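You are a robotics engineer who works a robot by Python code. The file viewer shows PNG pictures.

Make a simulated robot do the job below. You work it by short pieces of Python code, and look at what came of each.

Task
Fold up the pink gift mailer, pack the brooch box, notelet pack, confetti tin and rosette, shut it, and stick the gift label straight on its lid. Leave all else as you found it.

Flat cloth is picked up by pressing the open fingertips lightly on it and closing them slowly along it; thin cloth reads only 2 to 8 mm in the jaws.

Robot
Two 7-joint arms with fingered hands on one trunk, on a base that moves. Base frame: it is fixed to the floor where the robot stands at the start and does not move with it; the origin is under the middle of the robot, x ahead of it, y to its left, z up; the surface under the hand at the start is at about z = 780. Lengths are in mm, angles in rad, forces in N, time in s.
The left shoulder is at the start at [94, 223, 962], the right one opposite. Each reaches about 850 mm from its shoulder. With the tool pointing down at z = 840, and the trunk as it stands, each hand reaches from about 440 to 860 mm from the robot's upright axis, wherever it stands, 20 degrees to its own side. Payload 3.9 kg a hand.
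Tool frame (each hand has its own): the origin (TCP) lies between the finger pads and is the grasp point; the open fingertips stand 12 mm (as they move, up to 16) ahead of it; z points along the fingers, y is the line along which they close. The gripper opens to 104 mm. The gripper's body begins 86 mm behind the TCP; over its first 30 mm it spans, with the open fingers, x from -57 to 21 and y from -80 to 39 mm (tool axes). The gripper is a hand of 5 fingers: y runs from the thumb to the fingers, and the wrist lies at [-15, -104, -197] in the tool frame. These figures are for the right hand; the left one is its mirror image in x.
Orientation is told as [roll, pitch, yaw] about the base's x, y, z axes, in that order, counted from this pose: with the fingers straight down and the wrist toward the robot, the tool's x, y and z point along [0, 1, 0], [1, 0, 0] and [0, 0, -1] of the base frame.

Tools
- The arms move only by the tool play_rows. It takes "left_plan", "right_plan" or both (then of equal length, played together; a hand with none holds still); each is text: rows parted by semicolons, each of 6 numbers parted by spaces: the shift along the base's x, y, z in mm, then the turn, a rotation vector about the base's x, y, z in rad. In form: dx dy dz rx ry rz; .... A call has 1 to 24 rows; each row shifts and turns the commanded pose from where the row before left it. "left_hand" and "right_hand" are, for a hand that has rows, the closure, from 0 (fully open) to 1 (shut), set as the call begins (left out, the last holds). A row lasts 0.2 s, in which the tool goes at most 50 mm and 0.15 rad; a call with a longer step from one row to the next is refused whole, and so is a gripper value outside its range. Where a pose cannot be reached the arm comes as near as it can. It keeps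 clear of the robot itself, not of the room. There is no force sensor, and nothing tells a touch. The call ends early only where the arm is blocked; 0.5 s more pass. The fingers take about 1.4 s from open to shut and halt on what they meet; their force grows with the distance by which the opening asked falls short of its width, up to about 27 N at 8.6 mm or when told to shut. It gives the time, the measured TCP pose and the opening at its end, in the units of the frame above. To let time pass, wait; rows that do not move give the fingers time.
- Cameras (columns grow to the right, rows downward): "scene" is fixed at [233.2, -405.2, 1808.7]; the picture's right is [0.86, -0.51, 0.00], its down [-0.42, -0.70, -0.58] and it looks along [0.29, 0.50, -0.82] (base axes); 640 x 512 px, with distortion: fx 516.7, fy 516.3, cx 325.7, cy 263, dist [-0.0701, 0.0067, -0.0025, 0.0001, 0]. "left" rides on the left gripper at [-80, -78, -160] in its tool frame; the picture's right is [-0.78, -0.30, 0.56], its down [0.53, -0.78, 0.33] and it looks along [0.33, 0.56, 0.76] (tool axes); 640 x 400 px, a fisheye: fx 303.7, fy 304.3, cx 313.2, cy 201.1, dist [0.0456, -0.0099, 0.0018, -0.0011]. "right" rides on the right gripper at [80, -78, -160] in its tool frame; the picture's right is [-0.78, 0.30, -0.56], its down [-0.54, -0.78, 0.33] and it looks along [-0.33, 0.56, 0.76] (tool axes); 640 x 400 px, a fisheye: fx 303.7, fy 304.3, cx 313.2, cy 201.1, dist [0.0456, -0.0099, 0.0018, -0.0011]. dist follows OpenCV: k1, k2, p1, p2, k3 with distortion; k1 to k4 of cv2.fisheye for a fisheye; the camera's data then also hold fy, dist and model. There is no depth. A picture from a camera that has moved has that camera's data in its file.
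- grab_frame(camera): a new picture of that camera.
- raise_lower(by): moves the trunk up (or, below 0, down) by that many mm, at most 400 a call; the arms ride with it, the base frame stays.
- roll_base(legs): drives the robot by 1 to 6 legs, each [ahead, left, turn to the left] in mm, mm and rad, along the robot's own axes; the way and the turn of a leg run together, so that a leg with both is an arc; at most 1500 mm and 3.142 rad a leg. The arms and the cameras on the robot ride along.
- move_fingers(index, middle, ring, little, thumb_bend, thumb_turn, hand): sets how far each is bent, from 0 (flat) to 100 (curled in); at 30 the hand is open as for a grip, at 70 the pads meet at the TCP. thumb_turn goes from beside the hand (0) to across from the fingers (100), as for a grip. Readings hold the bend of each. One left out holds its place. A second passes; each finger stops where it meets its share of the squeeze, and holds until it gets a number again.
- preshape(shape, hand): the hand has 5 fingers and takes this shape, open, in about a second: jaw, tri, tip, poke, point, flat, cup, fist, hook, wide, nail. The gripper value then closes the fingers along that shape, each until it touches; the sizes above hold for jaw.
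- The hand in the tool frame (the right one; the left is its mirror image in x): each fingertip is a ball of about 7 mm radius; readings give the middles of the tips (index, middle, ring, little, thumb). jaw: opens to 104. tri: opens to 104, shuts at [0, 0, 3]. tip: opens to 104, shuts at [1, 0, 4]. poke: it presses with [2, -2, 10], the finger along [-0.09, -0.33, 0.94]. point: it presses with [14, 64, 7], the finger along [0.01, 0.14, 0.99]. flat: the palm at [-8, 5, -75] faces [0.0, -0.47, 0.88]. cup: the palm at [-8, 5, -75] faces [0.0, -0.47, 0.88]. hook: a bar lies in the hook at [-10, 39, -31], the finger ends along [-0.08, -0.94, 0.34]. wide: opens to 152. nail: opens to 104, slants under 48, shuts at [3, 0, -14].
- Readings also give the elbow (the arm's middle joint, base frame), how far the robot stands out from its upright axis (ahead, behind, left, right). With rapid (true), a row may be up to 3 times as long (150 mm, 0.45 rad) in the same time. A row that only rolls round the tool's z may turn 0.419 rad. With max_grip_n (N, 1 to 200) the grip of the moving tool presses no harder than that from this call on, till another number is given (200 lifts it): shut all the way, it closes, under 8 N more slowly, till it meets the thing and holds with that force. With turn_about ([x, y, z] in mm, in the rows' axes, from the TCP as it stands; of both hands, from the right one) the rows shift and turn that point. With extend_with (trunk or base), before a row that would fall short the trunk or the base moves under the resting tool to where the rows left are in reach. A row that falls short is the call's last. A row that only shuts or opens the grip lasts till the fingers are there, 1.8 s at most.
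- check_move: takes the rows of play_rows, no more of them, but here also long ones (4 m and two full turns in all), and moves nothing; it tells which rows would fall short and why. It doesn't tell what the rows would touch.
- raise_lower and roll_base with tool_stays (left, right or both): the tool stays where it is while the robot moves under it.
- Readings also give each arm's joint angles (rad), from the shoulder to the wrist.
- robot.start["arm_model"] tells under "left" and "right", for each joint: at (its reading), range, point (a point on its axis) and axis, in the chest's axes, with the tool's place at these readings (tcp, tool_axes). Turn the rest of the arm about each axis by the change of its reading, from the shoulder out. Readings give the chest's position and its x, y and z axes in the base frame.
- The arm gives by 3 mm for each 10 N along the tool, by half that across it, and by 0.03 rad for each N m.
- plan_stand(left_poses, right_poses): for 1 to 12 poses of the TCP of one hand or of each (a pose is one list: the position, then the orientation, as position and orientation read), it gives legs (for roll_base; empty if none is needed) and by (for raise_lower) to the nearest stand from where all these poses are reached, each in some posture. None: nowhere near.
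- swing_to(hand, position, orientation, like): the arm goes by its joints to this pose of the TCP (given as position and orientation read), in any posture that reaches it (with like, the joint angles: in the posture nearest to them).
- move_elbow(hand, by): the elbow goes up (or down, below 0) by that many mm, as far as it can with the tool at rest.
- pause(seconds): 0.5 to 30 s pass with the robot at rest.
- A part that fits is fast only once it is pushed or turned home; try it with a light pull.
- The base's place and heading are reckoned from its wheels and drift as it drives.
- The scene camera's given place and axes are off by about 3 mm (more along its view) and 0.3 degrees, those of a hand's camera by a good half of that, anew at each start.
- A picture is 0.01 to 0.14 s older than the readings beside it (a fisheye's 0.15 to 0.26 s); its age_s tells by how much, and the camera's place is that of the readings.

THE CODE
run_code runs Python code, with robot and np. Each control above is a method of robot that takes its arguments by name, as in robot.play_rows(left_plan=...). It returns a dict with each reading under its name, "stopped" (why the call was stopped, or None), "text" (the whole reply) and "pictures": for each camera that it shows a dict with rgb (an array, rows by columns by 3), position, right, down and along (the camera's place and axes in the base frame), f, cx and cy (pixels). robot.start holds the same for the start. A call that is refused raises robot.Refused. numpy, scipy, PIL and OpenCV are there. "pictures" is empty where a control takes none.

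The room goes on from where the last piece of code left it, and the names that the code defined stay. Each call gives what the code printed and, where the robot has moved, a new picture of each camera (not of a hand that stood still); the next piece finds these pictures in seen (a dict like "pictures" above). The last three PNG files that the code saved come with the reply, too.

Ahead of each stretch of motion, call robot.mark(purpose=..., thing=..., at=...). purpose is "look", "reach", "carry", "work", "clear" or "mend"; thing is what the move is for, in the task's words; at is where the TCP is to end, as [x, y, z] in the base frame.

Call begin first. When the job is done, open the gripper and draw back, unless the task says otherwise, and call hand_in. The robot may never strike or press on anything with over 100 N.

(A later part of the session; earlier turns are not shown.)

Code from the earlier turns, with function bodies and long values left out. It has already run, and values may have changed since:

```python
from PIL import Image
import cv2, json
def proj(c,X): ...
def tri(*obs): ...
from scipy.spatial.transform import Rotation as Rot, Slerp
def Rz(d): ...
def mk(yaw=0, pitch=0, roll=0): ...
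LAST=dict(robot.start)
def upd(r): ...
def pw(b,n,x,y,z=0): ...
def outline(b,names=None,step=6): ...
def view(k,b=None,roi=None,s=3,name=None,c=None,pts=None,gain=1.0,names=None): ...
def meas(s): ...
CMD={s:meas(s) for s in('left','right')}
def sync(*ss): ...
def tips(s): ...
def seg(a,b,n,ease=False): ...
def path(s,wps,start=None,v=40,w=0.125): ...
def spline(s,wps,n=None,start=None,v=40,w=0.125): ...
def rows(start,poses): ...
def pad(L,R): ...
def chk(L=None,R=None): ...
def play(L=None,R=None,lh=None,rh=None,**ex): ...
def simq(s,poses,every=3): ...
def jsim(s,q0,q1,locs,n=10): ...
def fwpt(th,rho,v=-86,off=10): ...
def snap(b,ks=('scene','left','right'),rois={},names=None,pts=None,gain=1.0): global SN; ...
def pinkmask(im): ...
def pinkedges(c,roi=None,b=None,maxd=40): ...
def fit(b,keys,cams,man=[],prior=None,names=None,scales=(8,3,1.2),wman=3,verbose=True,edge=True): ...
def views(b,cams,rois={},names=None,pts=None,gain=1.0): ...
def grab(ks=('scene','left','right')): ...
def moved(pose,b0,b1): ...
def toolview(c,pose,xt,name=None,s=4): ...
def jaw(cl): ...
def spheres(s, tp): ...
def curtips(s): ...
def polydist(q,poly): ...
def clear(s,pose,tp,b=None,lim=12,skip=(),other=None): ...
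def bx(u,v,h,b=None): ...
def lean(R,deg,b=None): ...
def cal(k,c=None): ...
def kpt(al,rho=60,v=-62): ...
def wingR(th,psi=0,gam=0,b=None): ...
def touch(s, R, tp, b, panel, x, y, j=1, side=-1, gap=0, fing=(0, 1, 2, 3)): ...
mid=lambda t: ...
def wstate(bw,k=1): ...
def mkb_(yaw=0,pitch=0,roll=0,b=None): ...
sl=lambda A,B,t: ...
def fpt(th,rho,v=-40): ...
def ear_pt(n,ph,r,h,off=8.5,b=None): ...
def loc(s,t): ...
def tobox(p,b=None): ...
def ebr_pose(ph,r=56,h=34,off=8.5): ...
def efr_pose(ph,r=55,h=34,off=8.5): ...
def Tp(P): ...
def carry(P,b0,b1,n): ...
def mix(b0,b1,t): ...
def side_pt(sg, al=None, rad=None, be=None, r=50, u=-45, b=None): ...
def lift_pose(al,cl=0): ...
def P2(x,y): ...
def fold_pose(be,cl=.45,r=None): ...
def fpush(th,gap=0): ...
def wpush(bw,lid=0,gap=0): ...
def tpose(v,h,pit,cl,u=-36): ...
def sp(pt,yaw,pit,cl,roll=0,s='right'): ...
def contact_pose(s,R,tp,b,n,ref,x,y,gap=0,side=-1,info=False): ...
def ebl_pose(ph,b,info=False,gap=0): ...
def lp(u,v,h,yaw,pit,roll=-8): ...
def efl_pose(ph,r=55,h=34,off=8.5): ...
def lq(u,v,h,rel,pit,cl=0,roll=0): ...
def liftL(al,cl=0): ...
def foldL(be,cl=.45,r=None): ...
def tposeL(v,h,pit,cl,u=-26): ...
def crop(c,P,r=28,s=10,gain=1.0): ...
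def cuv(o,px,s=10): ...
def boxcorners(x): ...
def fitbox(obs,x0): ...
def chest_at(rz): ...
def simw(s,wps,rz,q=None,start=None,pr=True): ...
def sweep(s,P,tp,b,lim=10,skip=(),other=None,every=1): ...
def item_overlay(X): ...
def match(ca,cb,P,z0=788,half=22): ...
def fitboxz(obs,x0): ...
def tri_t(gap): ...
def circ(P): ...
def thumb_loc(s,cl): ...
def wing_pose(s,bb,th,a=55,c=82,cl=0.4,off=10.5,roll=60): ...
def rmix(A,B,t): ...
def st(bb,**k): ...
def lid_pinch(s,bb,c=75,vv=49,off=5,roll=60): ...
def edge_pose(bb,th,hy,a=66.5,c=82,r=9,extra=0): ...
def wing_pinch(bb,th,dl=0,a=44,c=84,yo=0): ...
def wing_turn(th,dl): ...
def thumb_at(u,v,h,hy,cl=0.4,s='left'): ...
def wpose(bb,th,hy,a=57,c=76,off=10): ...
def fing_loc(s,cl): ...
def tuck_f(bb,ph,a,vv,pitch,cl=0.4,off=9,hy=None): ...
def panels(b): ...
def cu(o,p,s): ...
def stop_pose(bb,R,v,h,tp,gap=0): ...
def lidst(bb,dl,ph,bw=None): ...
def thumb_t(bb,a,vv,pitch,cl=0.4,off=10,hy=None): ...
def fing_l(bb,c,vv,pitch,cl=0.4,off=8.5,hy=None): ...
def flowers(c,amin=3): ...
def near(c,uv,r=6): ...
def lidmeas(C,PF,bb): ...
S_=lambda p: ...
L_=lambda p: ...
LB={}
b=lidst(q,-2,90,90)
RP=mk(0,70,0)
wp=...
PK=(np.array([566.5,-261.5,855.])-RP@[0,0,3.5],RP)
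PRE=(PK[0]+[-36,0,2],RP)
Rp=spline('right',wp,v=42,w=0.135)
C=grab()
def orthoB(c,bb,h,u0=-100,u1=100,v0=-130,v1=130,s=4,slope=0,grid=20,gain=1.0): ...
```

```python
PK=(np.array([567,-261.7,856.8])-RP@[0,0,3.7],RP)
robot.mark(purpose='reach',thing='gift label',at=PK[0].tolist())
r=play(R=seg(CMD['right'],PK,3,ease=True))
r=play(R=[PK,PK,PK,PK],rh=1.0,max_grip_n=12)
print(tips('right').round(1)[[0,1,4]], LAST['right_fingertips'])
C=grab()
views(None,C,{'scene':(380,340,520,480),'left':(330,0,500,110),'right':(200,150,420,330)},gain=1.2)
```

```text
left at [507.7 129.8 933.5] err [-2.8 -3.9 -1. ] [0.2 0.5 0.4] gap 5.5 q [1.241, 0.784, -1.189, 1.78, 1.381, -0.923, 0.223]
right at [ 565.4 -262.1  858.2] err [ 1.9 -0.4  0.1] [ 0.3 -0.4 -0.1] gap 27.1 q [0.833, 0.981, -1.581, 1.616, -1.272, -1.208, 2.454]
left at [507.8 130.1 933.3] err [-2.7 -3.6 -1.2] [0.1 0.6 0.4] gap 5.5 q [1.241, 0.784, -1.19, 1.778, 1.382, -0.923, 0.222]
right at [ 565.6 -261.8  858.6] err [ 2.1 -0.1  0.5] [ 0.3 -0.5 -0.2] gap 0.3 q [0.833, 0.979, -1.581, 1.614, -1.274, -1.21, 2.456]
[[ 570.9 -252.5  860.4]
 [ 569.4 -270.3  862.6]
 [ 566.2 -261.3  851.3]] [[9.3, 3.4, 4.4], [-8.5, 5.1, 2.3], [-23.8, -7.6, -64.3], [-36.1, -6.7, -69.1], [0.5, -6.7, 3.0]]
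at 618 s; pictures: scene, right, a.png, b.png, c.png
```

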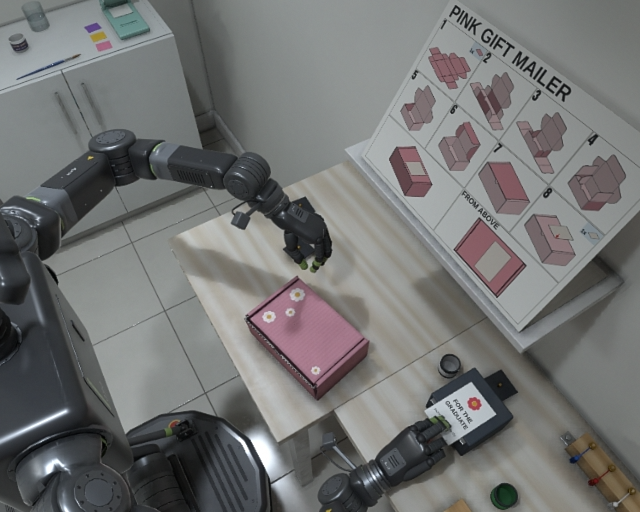

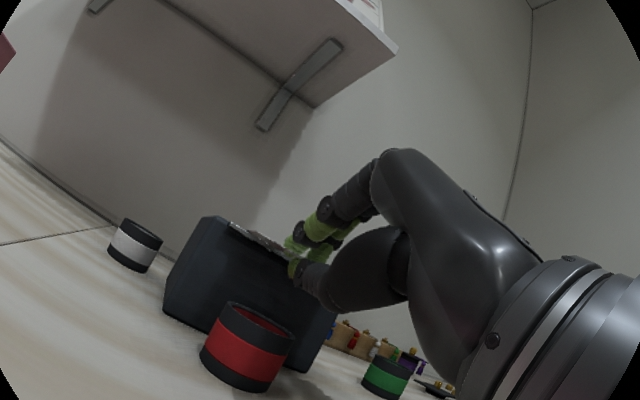

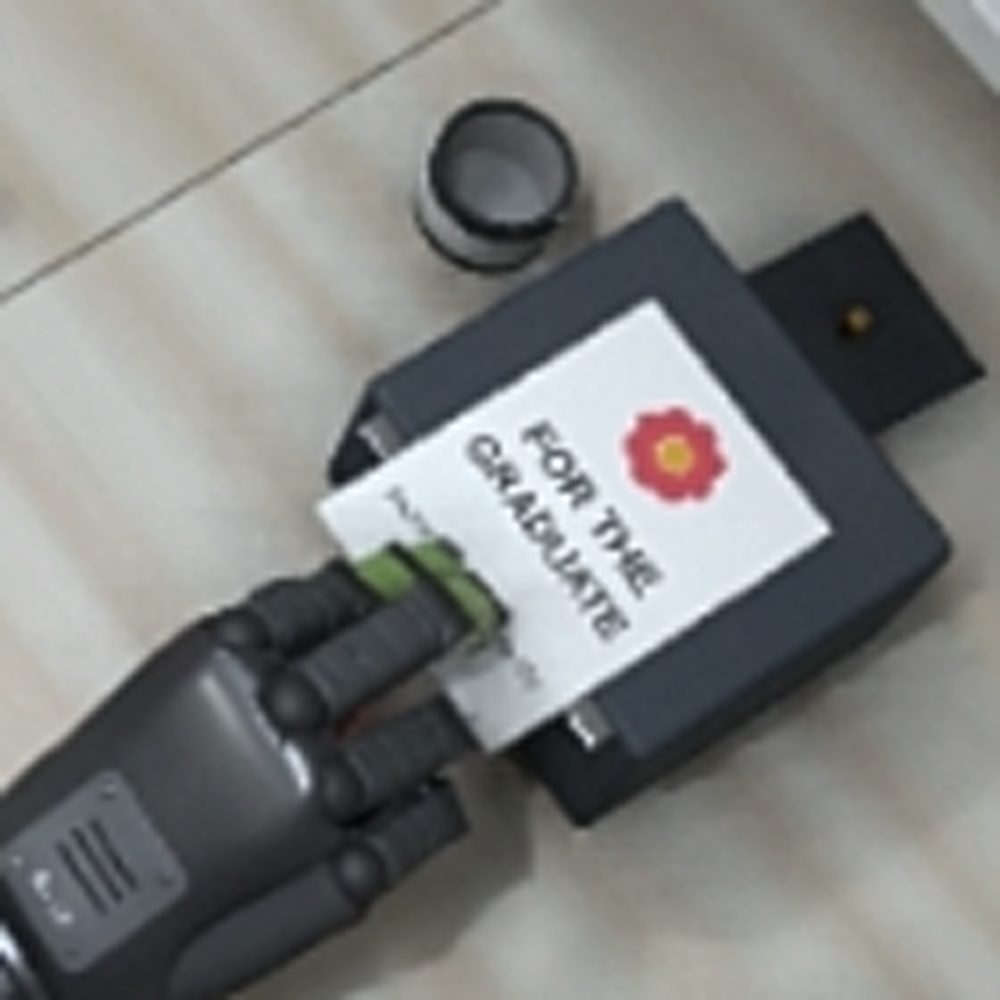

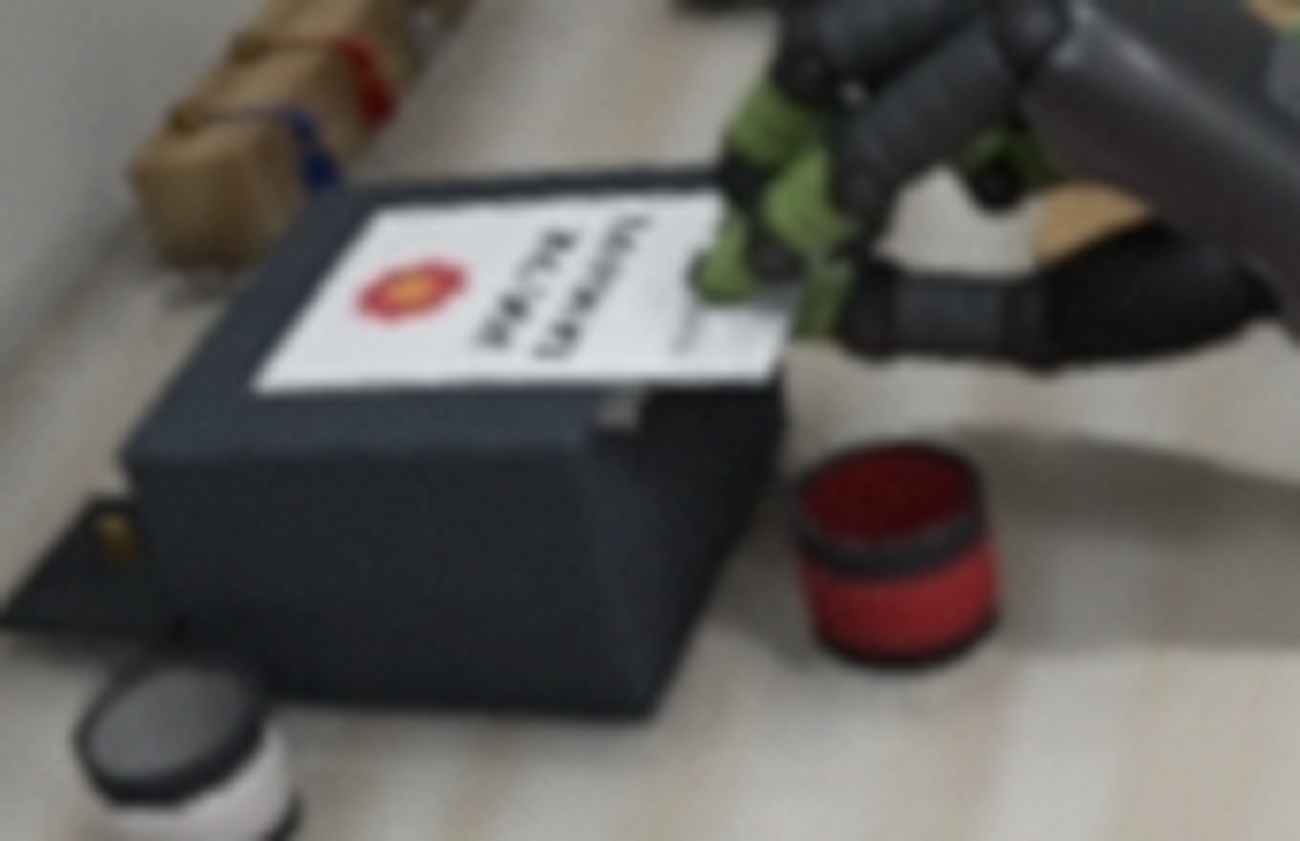

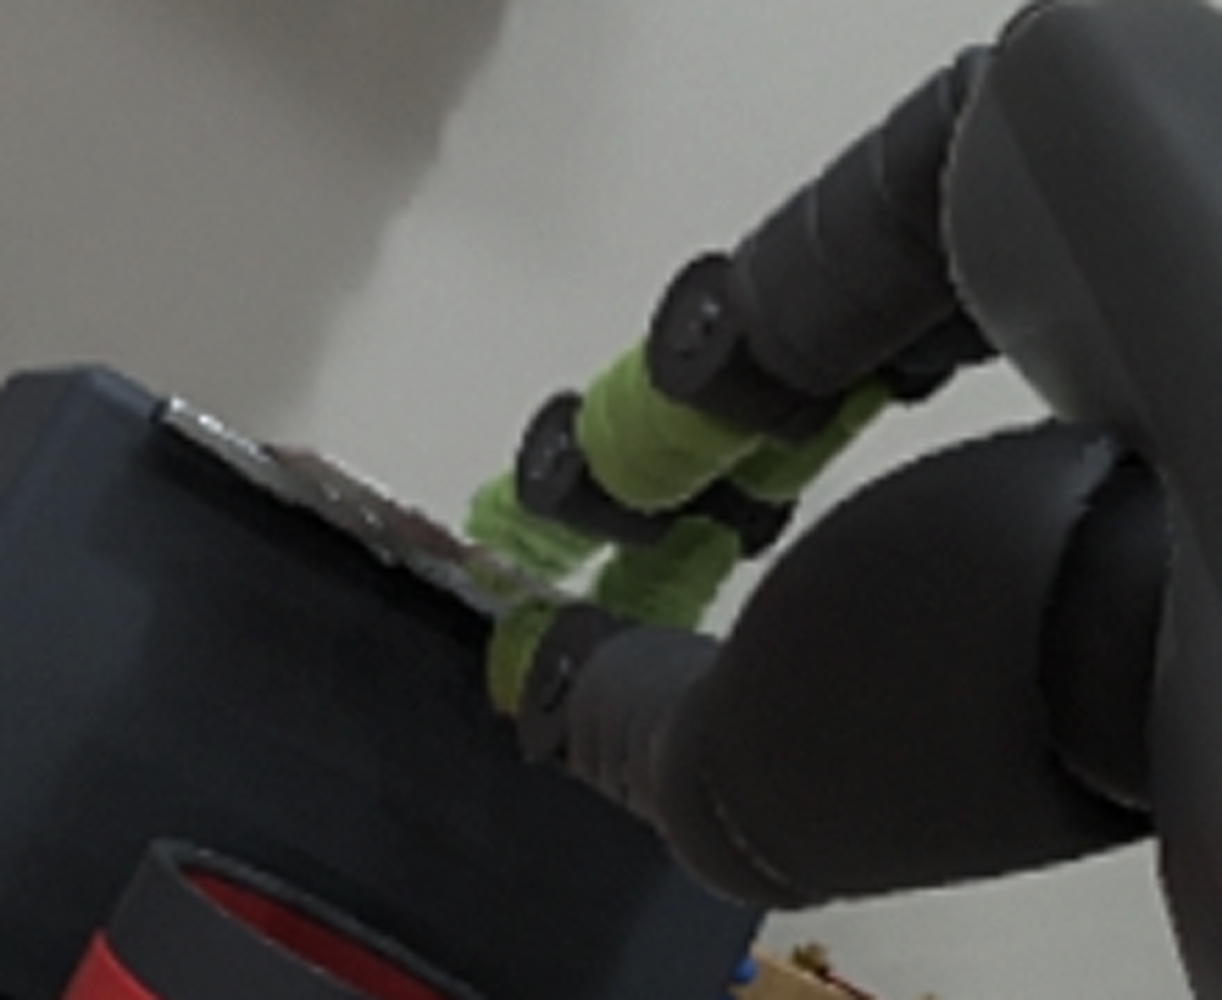

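```python
cur=CMD['right']
Rp=[(cur[0]+d,cur[1]) for d in ([-2,0,2],[-5,0,5],[-9,0,10],[-13,0,16],[-17,0,23])]
robot.mark(purpose='carry',thing='gift label',at=Rp[-1][0].tolist())
r=play(R=Rp)
print(tips('right').round(1)[[0,1,4]], LAST['right_fingertips'])
C=grab()
views(None,C,{'scene':(380,340,520,480),'left':(330,0,500,110),'right':(150,150,420,350)},gain=1.2)
```

```text
left at [507.7 129.9 933.4] err [-2.8 -3.8 -1.1] [0.2 0.5 0.4] gap 5.5 q [1.239, 0.784, -1.19, 1.778, 1.381, -0.922, 0.222]
right at [ 548.  -260.6  879.6] err [ 1.5  1.1 -1.5] [ 0.2 -0.2 -0.1] gap 0.3 q [0.855, 1.049, -1.6, 1.737, -1.243, -1.223, 2.4]
[[ 552.7 -252.1  881.4]
 [ 553.6 -269.7  883.1]
 [ 547.5 -260.3  873.3]] [[8.5, 3.2, 3.8], [-9.1, 5.2, 4.1], [-24.9, -3.7, -66.4], [-36.6, -5.2, -71.0], [0.3, -6.1, 1.7]]
at 619 s; pictures: scene, right, a.png, b.png, c.png
```

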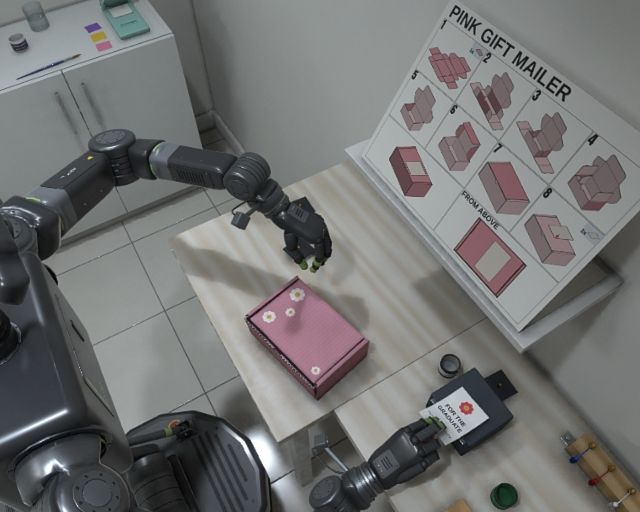

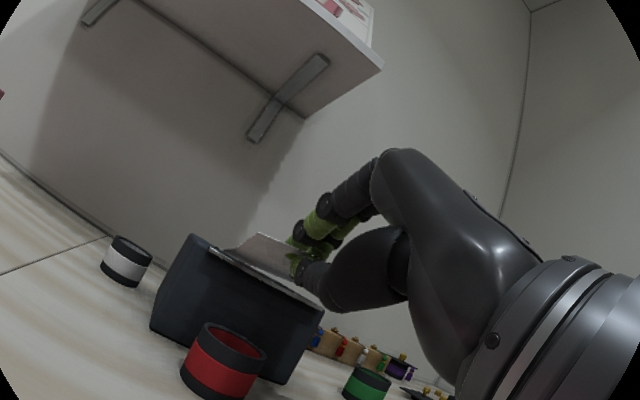

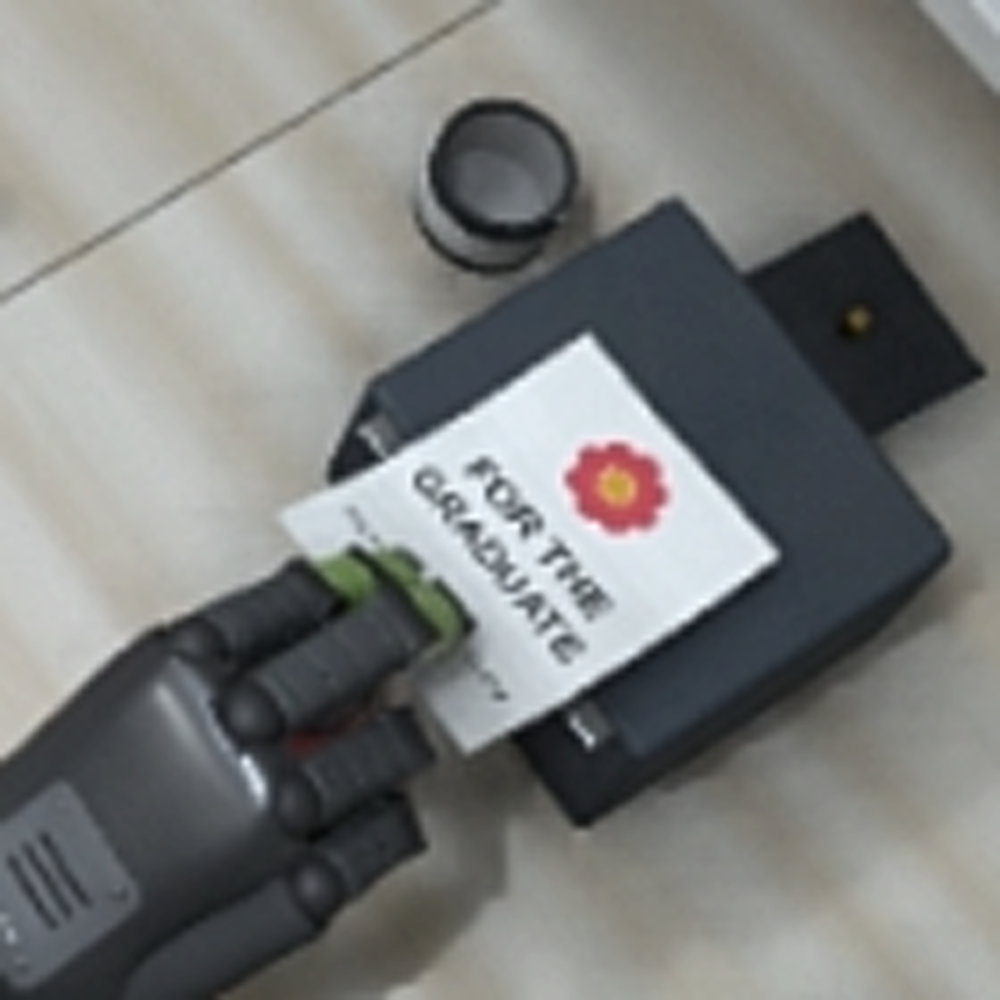

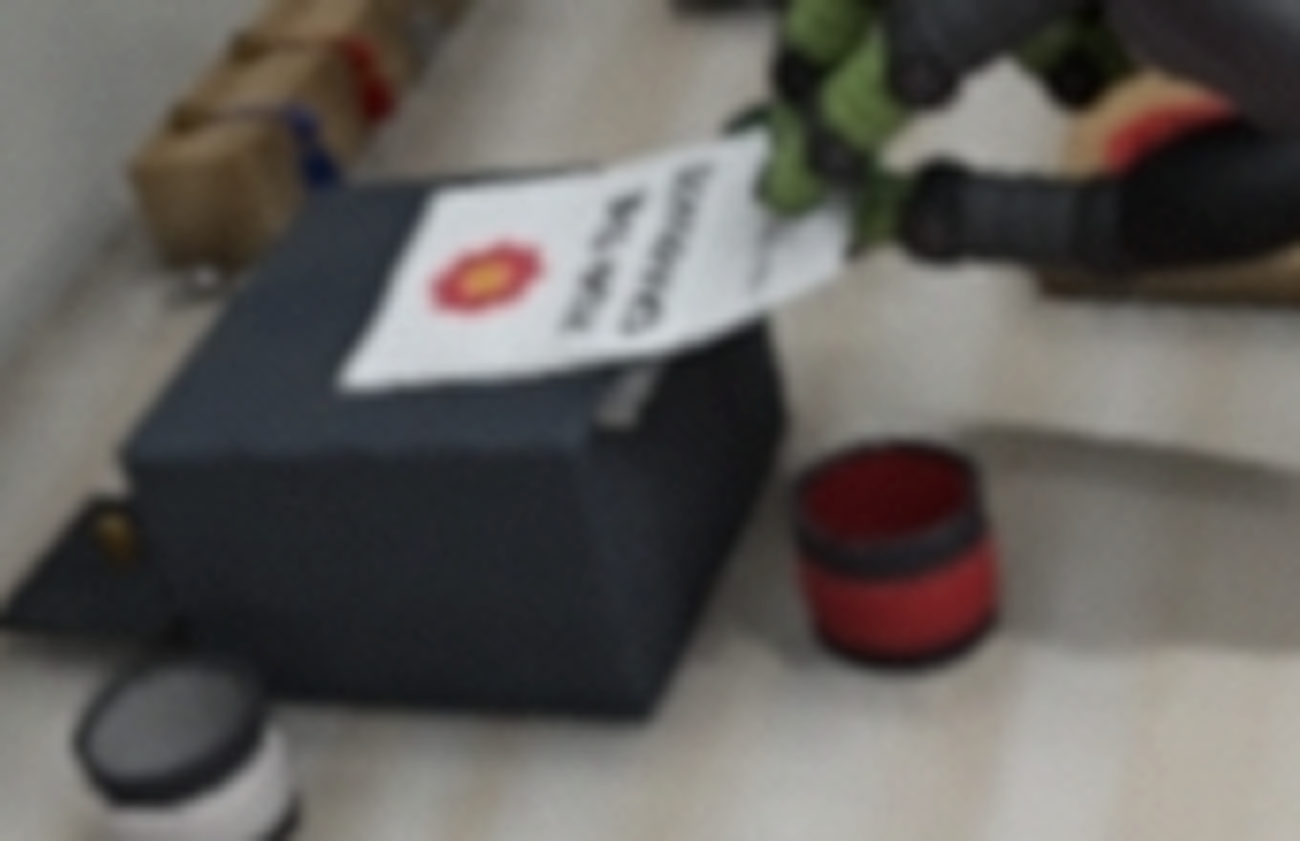

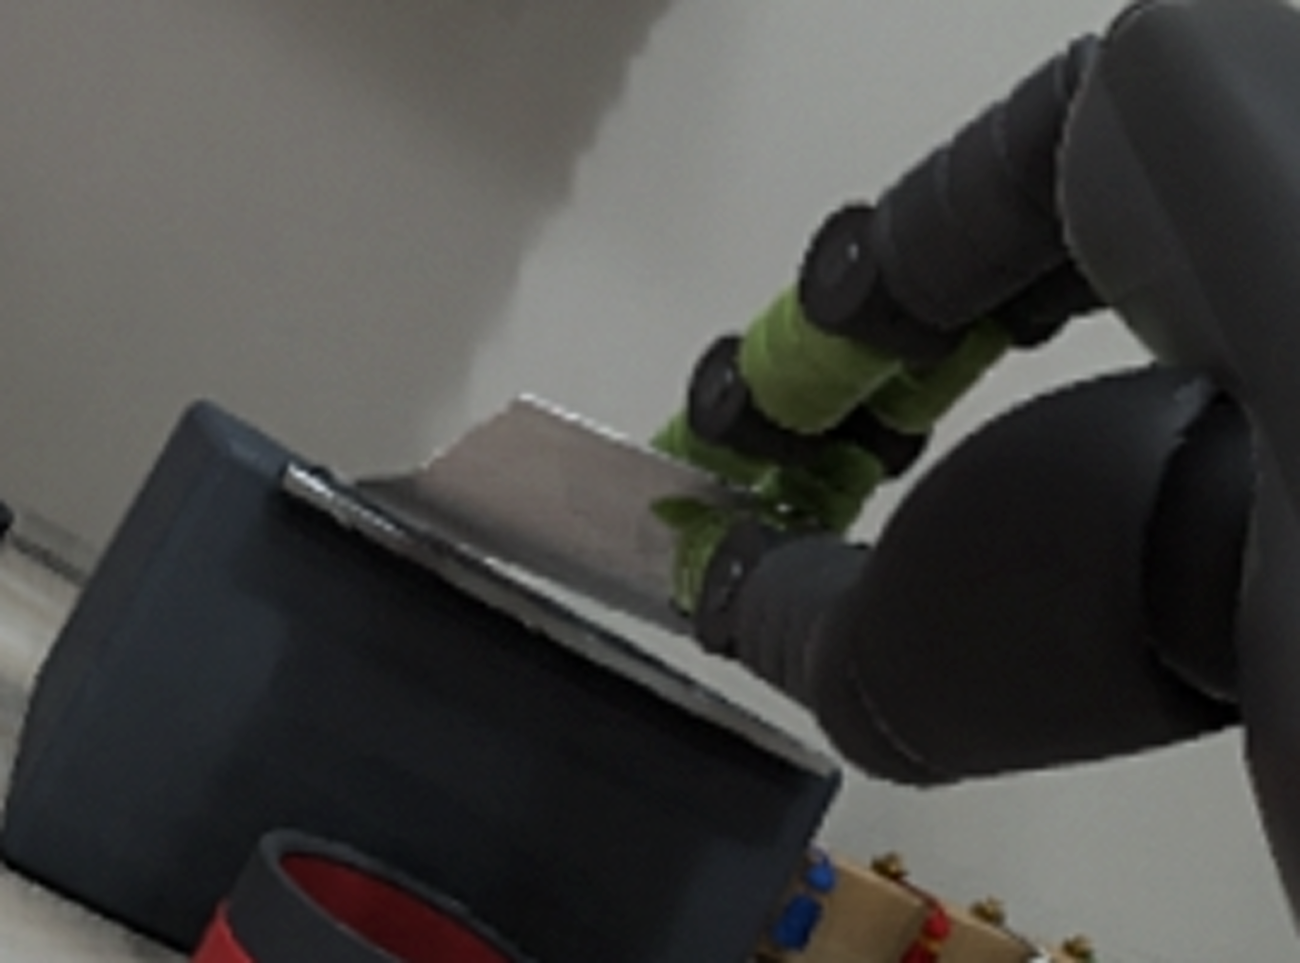

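```python
cur=CMD['right']
Rp=spline('right',[(cur[0]+[-8,0,25],cur[1]),(cur[0]+[-20,6,65],cur[1]),(cur[0]+[-32,30,92],mk(2,70,0))],v=20)
robot.mark(purpose='carry',thing='gift label',at=Rp[-1][0].tolist())
r=play(R=Rp)
print(tips('right').round(1)[[0,1,4]], LAST['right_fingertips'])
C=grab()
views(None,C,{'scene':(350,310,520,480),'left':(300,0,560,170),'right':(100,130,420,380)},gain=1.2)
```

```text
left at [507.7 130.  933.3] err [-2.8 -3.7 -1.2] [0.2 0.5 0.4] gap 5.5 q [1.237, 0.784, -1.19, 1.777, 1.381, -0.92, 0.22]
right at [ 515.7 -231.1  973.5] err [1.2 0.6 0.4] [ 0.4 -0.7 -0.1] gap 0.3 q [0.939, 1.201, -1.559, 2.093, -1.112, -1.189, 2.182]
[[ 520.1 -222.5  975.3]
 [ 521.6 -240.   977. ]
 [ 515.3 -230.8  967.2]] [[8.5, 3.2, 3.8], [-9.1, 5.2, 4.1], [-24.9, -3.7, -66.4], [-36.6, -5.2, -71.0], [0.3, -6.1, 1.7]]
at 621 s; pictures: scene, right, a.png, b.png, c.png
```

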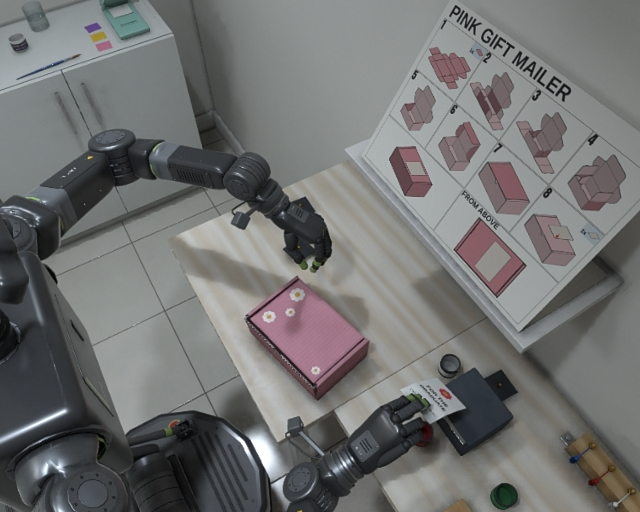

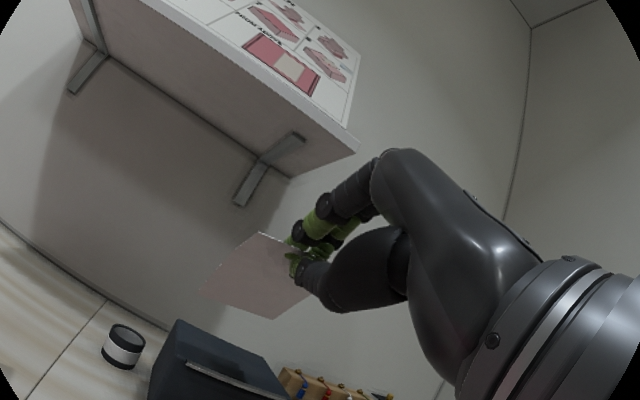

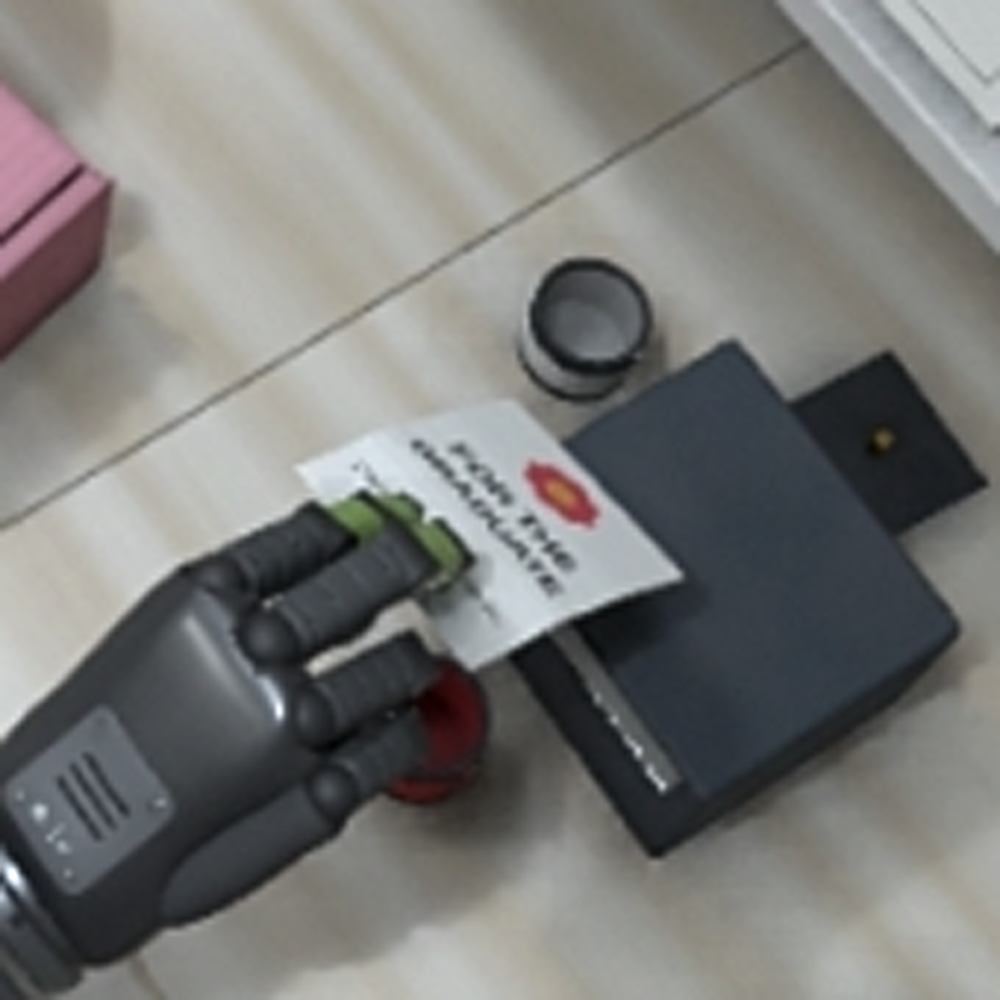

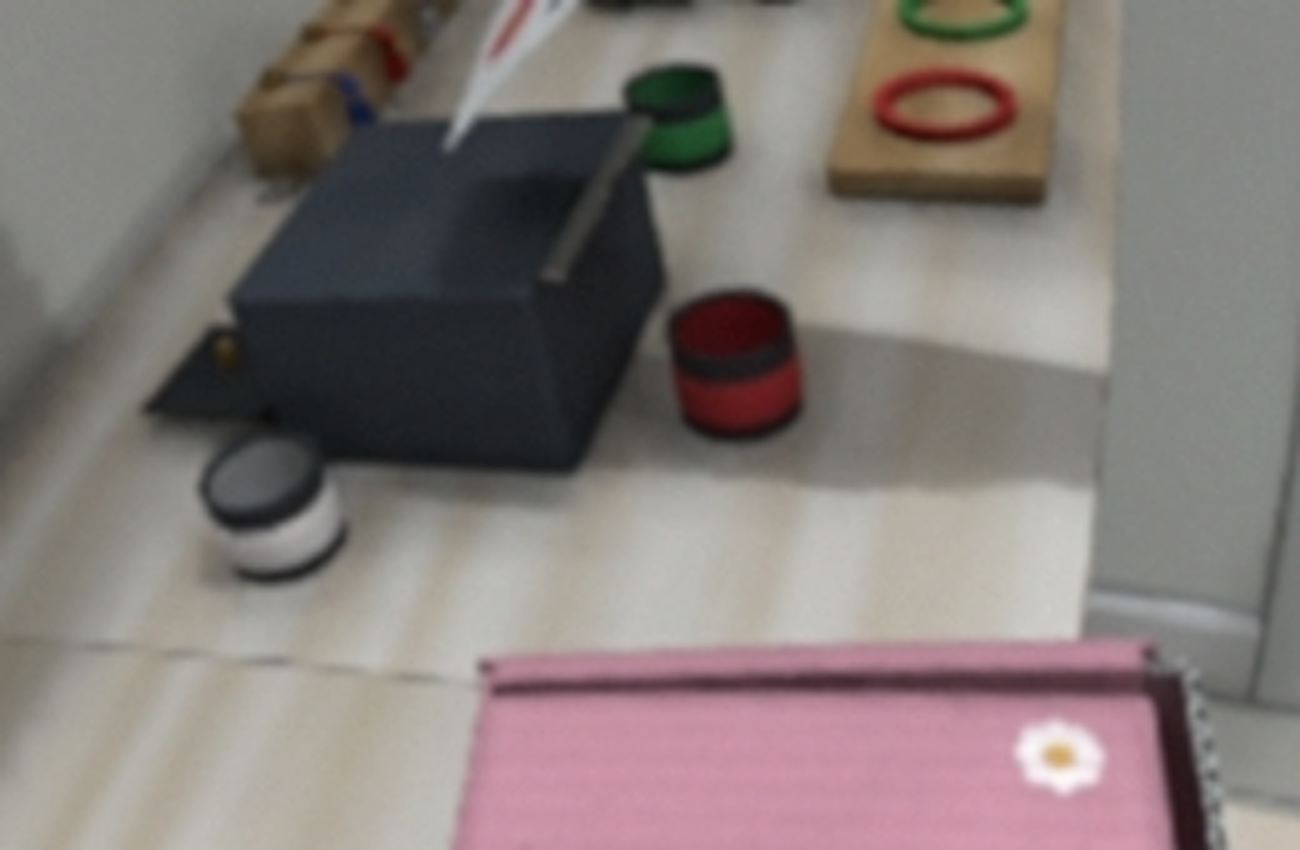

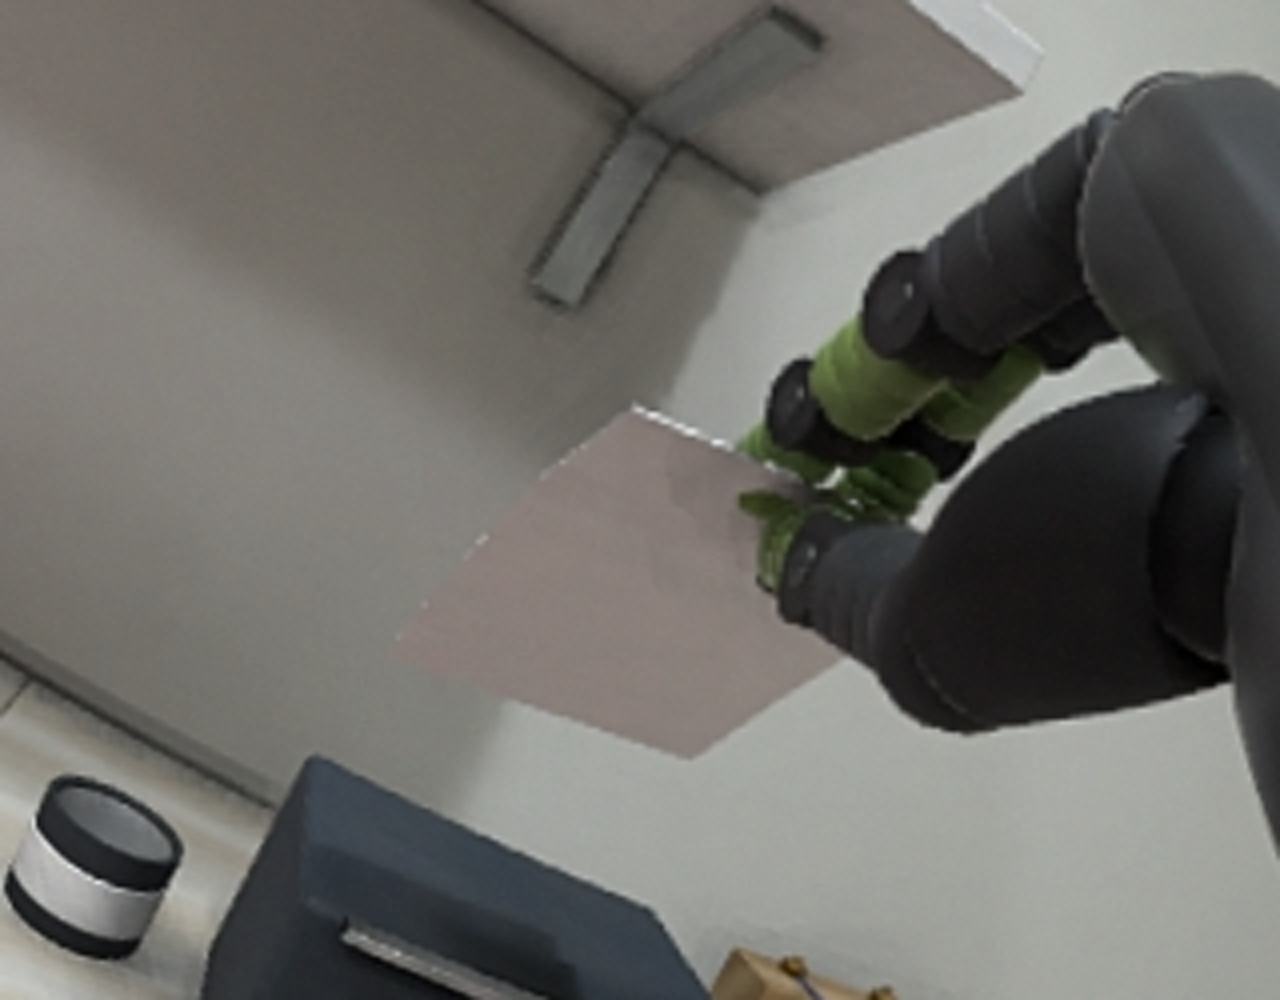

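```python
S_=lambda p:cu((350,310),p,1000/170); R_=lambda p:cu((100,130),p,4); L_=lambda p:cu((300,0),p,5)
p0,R0_=meas('right')
NL,e=tri((C['scene'],S_((295,468))),(C['right'],R_((633,404)))); print('NL',NL.round(1),e)
FLf,e=tri((C['scene'],S_((518,399))),(C['right'],R_((392,650))),(C['left'],L_((446,152)))); print('FL',FLf.round(1),e)
FLf,e=tri((C['scene'],S_((518,399))),(C['right'],R_((392,650)))); print('FL',FLf.round(1),e)
FRf,e=tri((C['scene'],S_((684,578))),(C['right'],R_((692,759)))); print('FR',FRf.round(1),e)
ax=(FRf-FLf); print('far edge',ax.round(1),np.linalg.norm(ax))
NR=NL+ax/np.linalg.norm(ax)*76.2; print('NR pred',proj(C['scene'],NR),S_((472,672)))
print('chord',np.linalg.norm(FLf-NL), (FLf-NL).round(1))
LOC={k:(X-p0)@R0_ for k,X in dict(NL=NL,FL=FLf,FR=FRf,NR=NR).items()}; print({k:v.round(1) for k,v in LOC.items()})
```

```text
NL [ 502.7 -194.8  970.7] [0.6, 0.6]
FL [ 596.9 -195.6  906.9] [0.4, 1.0, 1.3]
FL [ 596.9 -195.8  908. ] [0.1, 0.1]
FR [ 602.  -270.1  915.8] [0.1, 0.1]
far edge [  5.  -74.3   7.8] 74.88807637343929
NR pred [429.651 424.051] [429.825 423.825]
chord 113.17744357759088 [ 94.2  -1.1 -62.7]
{'NL': array([ 36.7,  -6.7, -10.1]), 'FL': array([ 32.2, -34.8,  99.4]), 'FR': array([-42.2, -26.2,  99.1]), 'NR': array([-39. ,   2.1, -10.4])}
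at 621 s; pictures: none, as the robot has not moved
```

```python
at=(LOC['FR']-LOC['FL']); at/=np.linalg.norm(at)
axs=np.cross(at,[-1,0,0]); Rc=Rot.from_rotvec(axs/np.linalg.norm(axs)*np.arcsin(np.linalg.norm(axs))).as_matrix()
YL=b['yaw']-0.1
def lidh(u): return 77+0.045*u
FM=(LOC['FL']+LOC['FR'])/2; NM=(LOC['NL']+LOC['NR'])/2
RH=mk(YL,70,0)@Rc
print((RH@at)@Rz(YL), (RH@(FM-NM))@Rz(YL))
UF,VC=56.4,-23.3
HOV=(bx(UF,VC,lidh(UF)+16,b)-RH@FM,RH); print(HOV[0],tobox(HOV[0],b))
cur=CMD['right']
Rp=spline('right',[(np.array([490,-140,975.]),rmix(cur[1],RH,0.4)),(np.array([440,-20,955.]),rmix(cur[1],RH,0.9)),HOV],v=30); print(len(Rp))
for p,R in Rp: print(p.round(0),tobox(p+R@FM,b).round(0))
sweep('right',Rp,curtips('right'),b,lim=30,other=([meas('left')],curtips('left')))
simq('right',Rp,2); chk(R=Rp)
```

```text
[-0. -1.  0.] [ 93.225  -0.19  -64.167]
[428.662  17.631 941.011] [-26.359 -22.076 158.511]
9
[ 508. -202.  974.] [  81. -273.  129.]
[ 500. -174.  975.] [  80. -241.  129.]
[ 492. -145.  975.] [  79. -209.  129.]
[ 482. -117.  974.] [  76. -177.  128.]
[470. -90. 971.] [  71. -146.  125.]
[458. -63. 965.] [  66. -114.  120.]
[446. -36. 959.] [ 61. -83. 113.]
[436.  -9. 952.] [ 58. -53. 106.]
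[429.  18. 941.] [ 56. -23.  96.]
1 [ 0.93  1.09 -1.57  2.16 -1.07 -1.24  2.05] 0.0 0.0 elb [ 156. -461. 1046.] wr [ 281. -204.  944.]
3 [ 0.91  0.96 -1.58  2.21 -1.06 -1.32  1.94] 0.0 0.0 elb [ 179. -437. 1020.] wr [ 264. -156.  943.]
5 [ 0.86  0.81 -1.61  2.22 -1.1  -1.4   1.85] 0.0 0.0 elb [ 198. -404.  988.] wr [ 241. -108.  934.]
7 [ 0.82  0.65 -1.64  2.18 -1.15 -1.46  1.78] 0.0 0.0 elb [ 213. -362.  956.] wr [221. -61. 920.]
8 [ 0.79  0.57 -1.66  2.13 -1.18 -1.48  1.77] 0.0 0.0 elb [ 217. -338.  940.] wr [214. -37. 909.]
every row is in reach
right fingertips at the last pose, as now bent (base frame): [[432.0, 27.0, 943.0], [436.0, 10.0, 943.0], [372.0, -21.0, 956.0], [369.0, -34.0, 955.0], [429.0, 18.0, 934.0]]
at 621 s; pictures: scene
```

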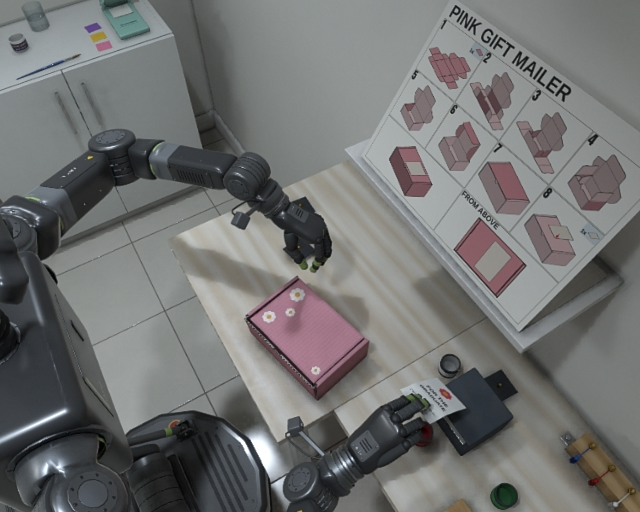

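```python
HOV=(bx(UF,VC,lidh(UF)+20,b)-RH@FM,RH)
Rp=spline('right',[(np.array([490,-140,975.]),rmix(cur[1],RH,0.4)),(np.array([440,-20,958.]),rmix(cur[1],RH,0.9)),HOV],v=30)
Rp=Rp[:-1]+seg(Rp[-2],HOV,3)[1:2]+[HOV]
robot.mark(purpose='carry',thing='gift label',at=HOV[0].tolist())
r=play(R=Rp)
C=grab()
p0,R0_=meas('right'); PT=[p0+R0_@LOC[k] for k in('NL','FL','FR','NR')]
print([tobox(p,b).round(1) for p in PT])
views(None,C,{'scene':(230,250,400,420),'left':(320,20,620,260),'right':(100,130,420,380)},pts=PT,gain=1.1)
```

```text
left at [507.2 130.7 933.6] err [-3.3 -3.  -0.9] [0.1 0.5 0.4] gap 5.5 q [1.241, 0.784, -1.19, 1.778, 1.381, -0.922, 0.222]
right at [429.9  18.7 944.8] err [ 1.2  1.1 -0.2] [ 0.3 -0.7 -0.2] gap 0.3 q [0.789, 0.565, -1.646, 2.138, -1.189, -1.484, 1.759]
[array([-35.2,  15.9, 163.4]), array([ 58.8,  14.7, 100.5]), array([ 58.5, -60.2, 100.3]), array([-35.6, -60.3, 163.3])]
at 624 s; pictures: scene, right, a.png, b.png, c.png
```

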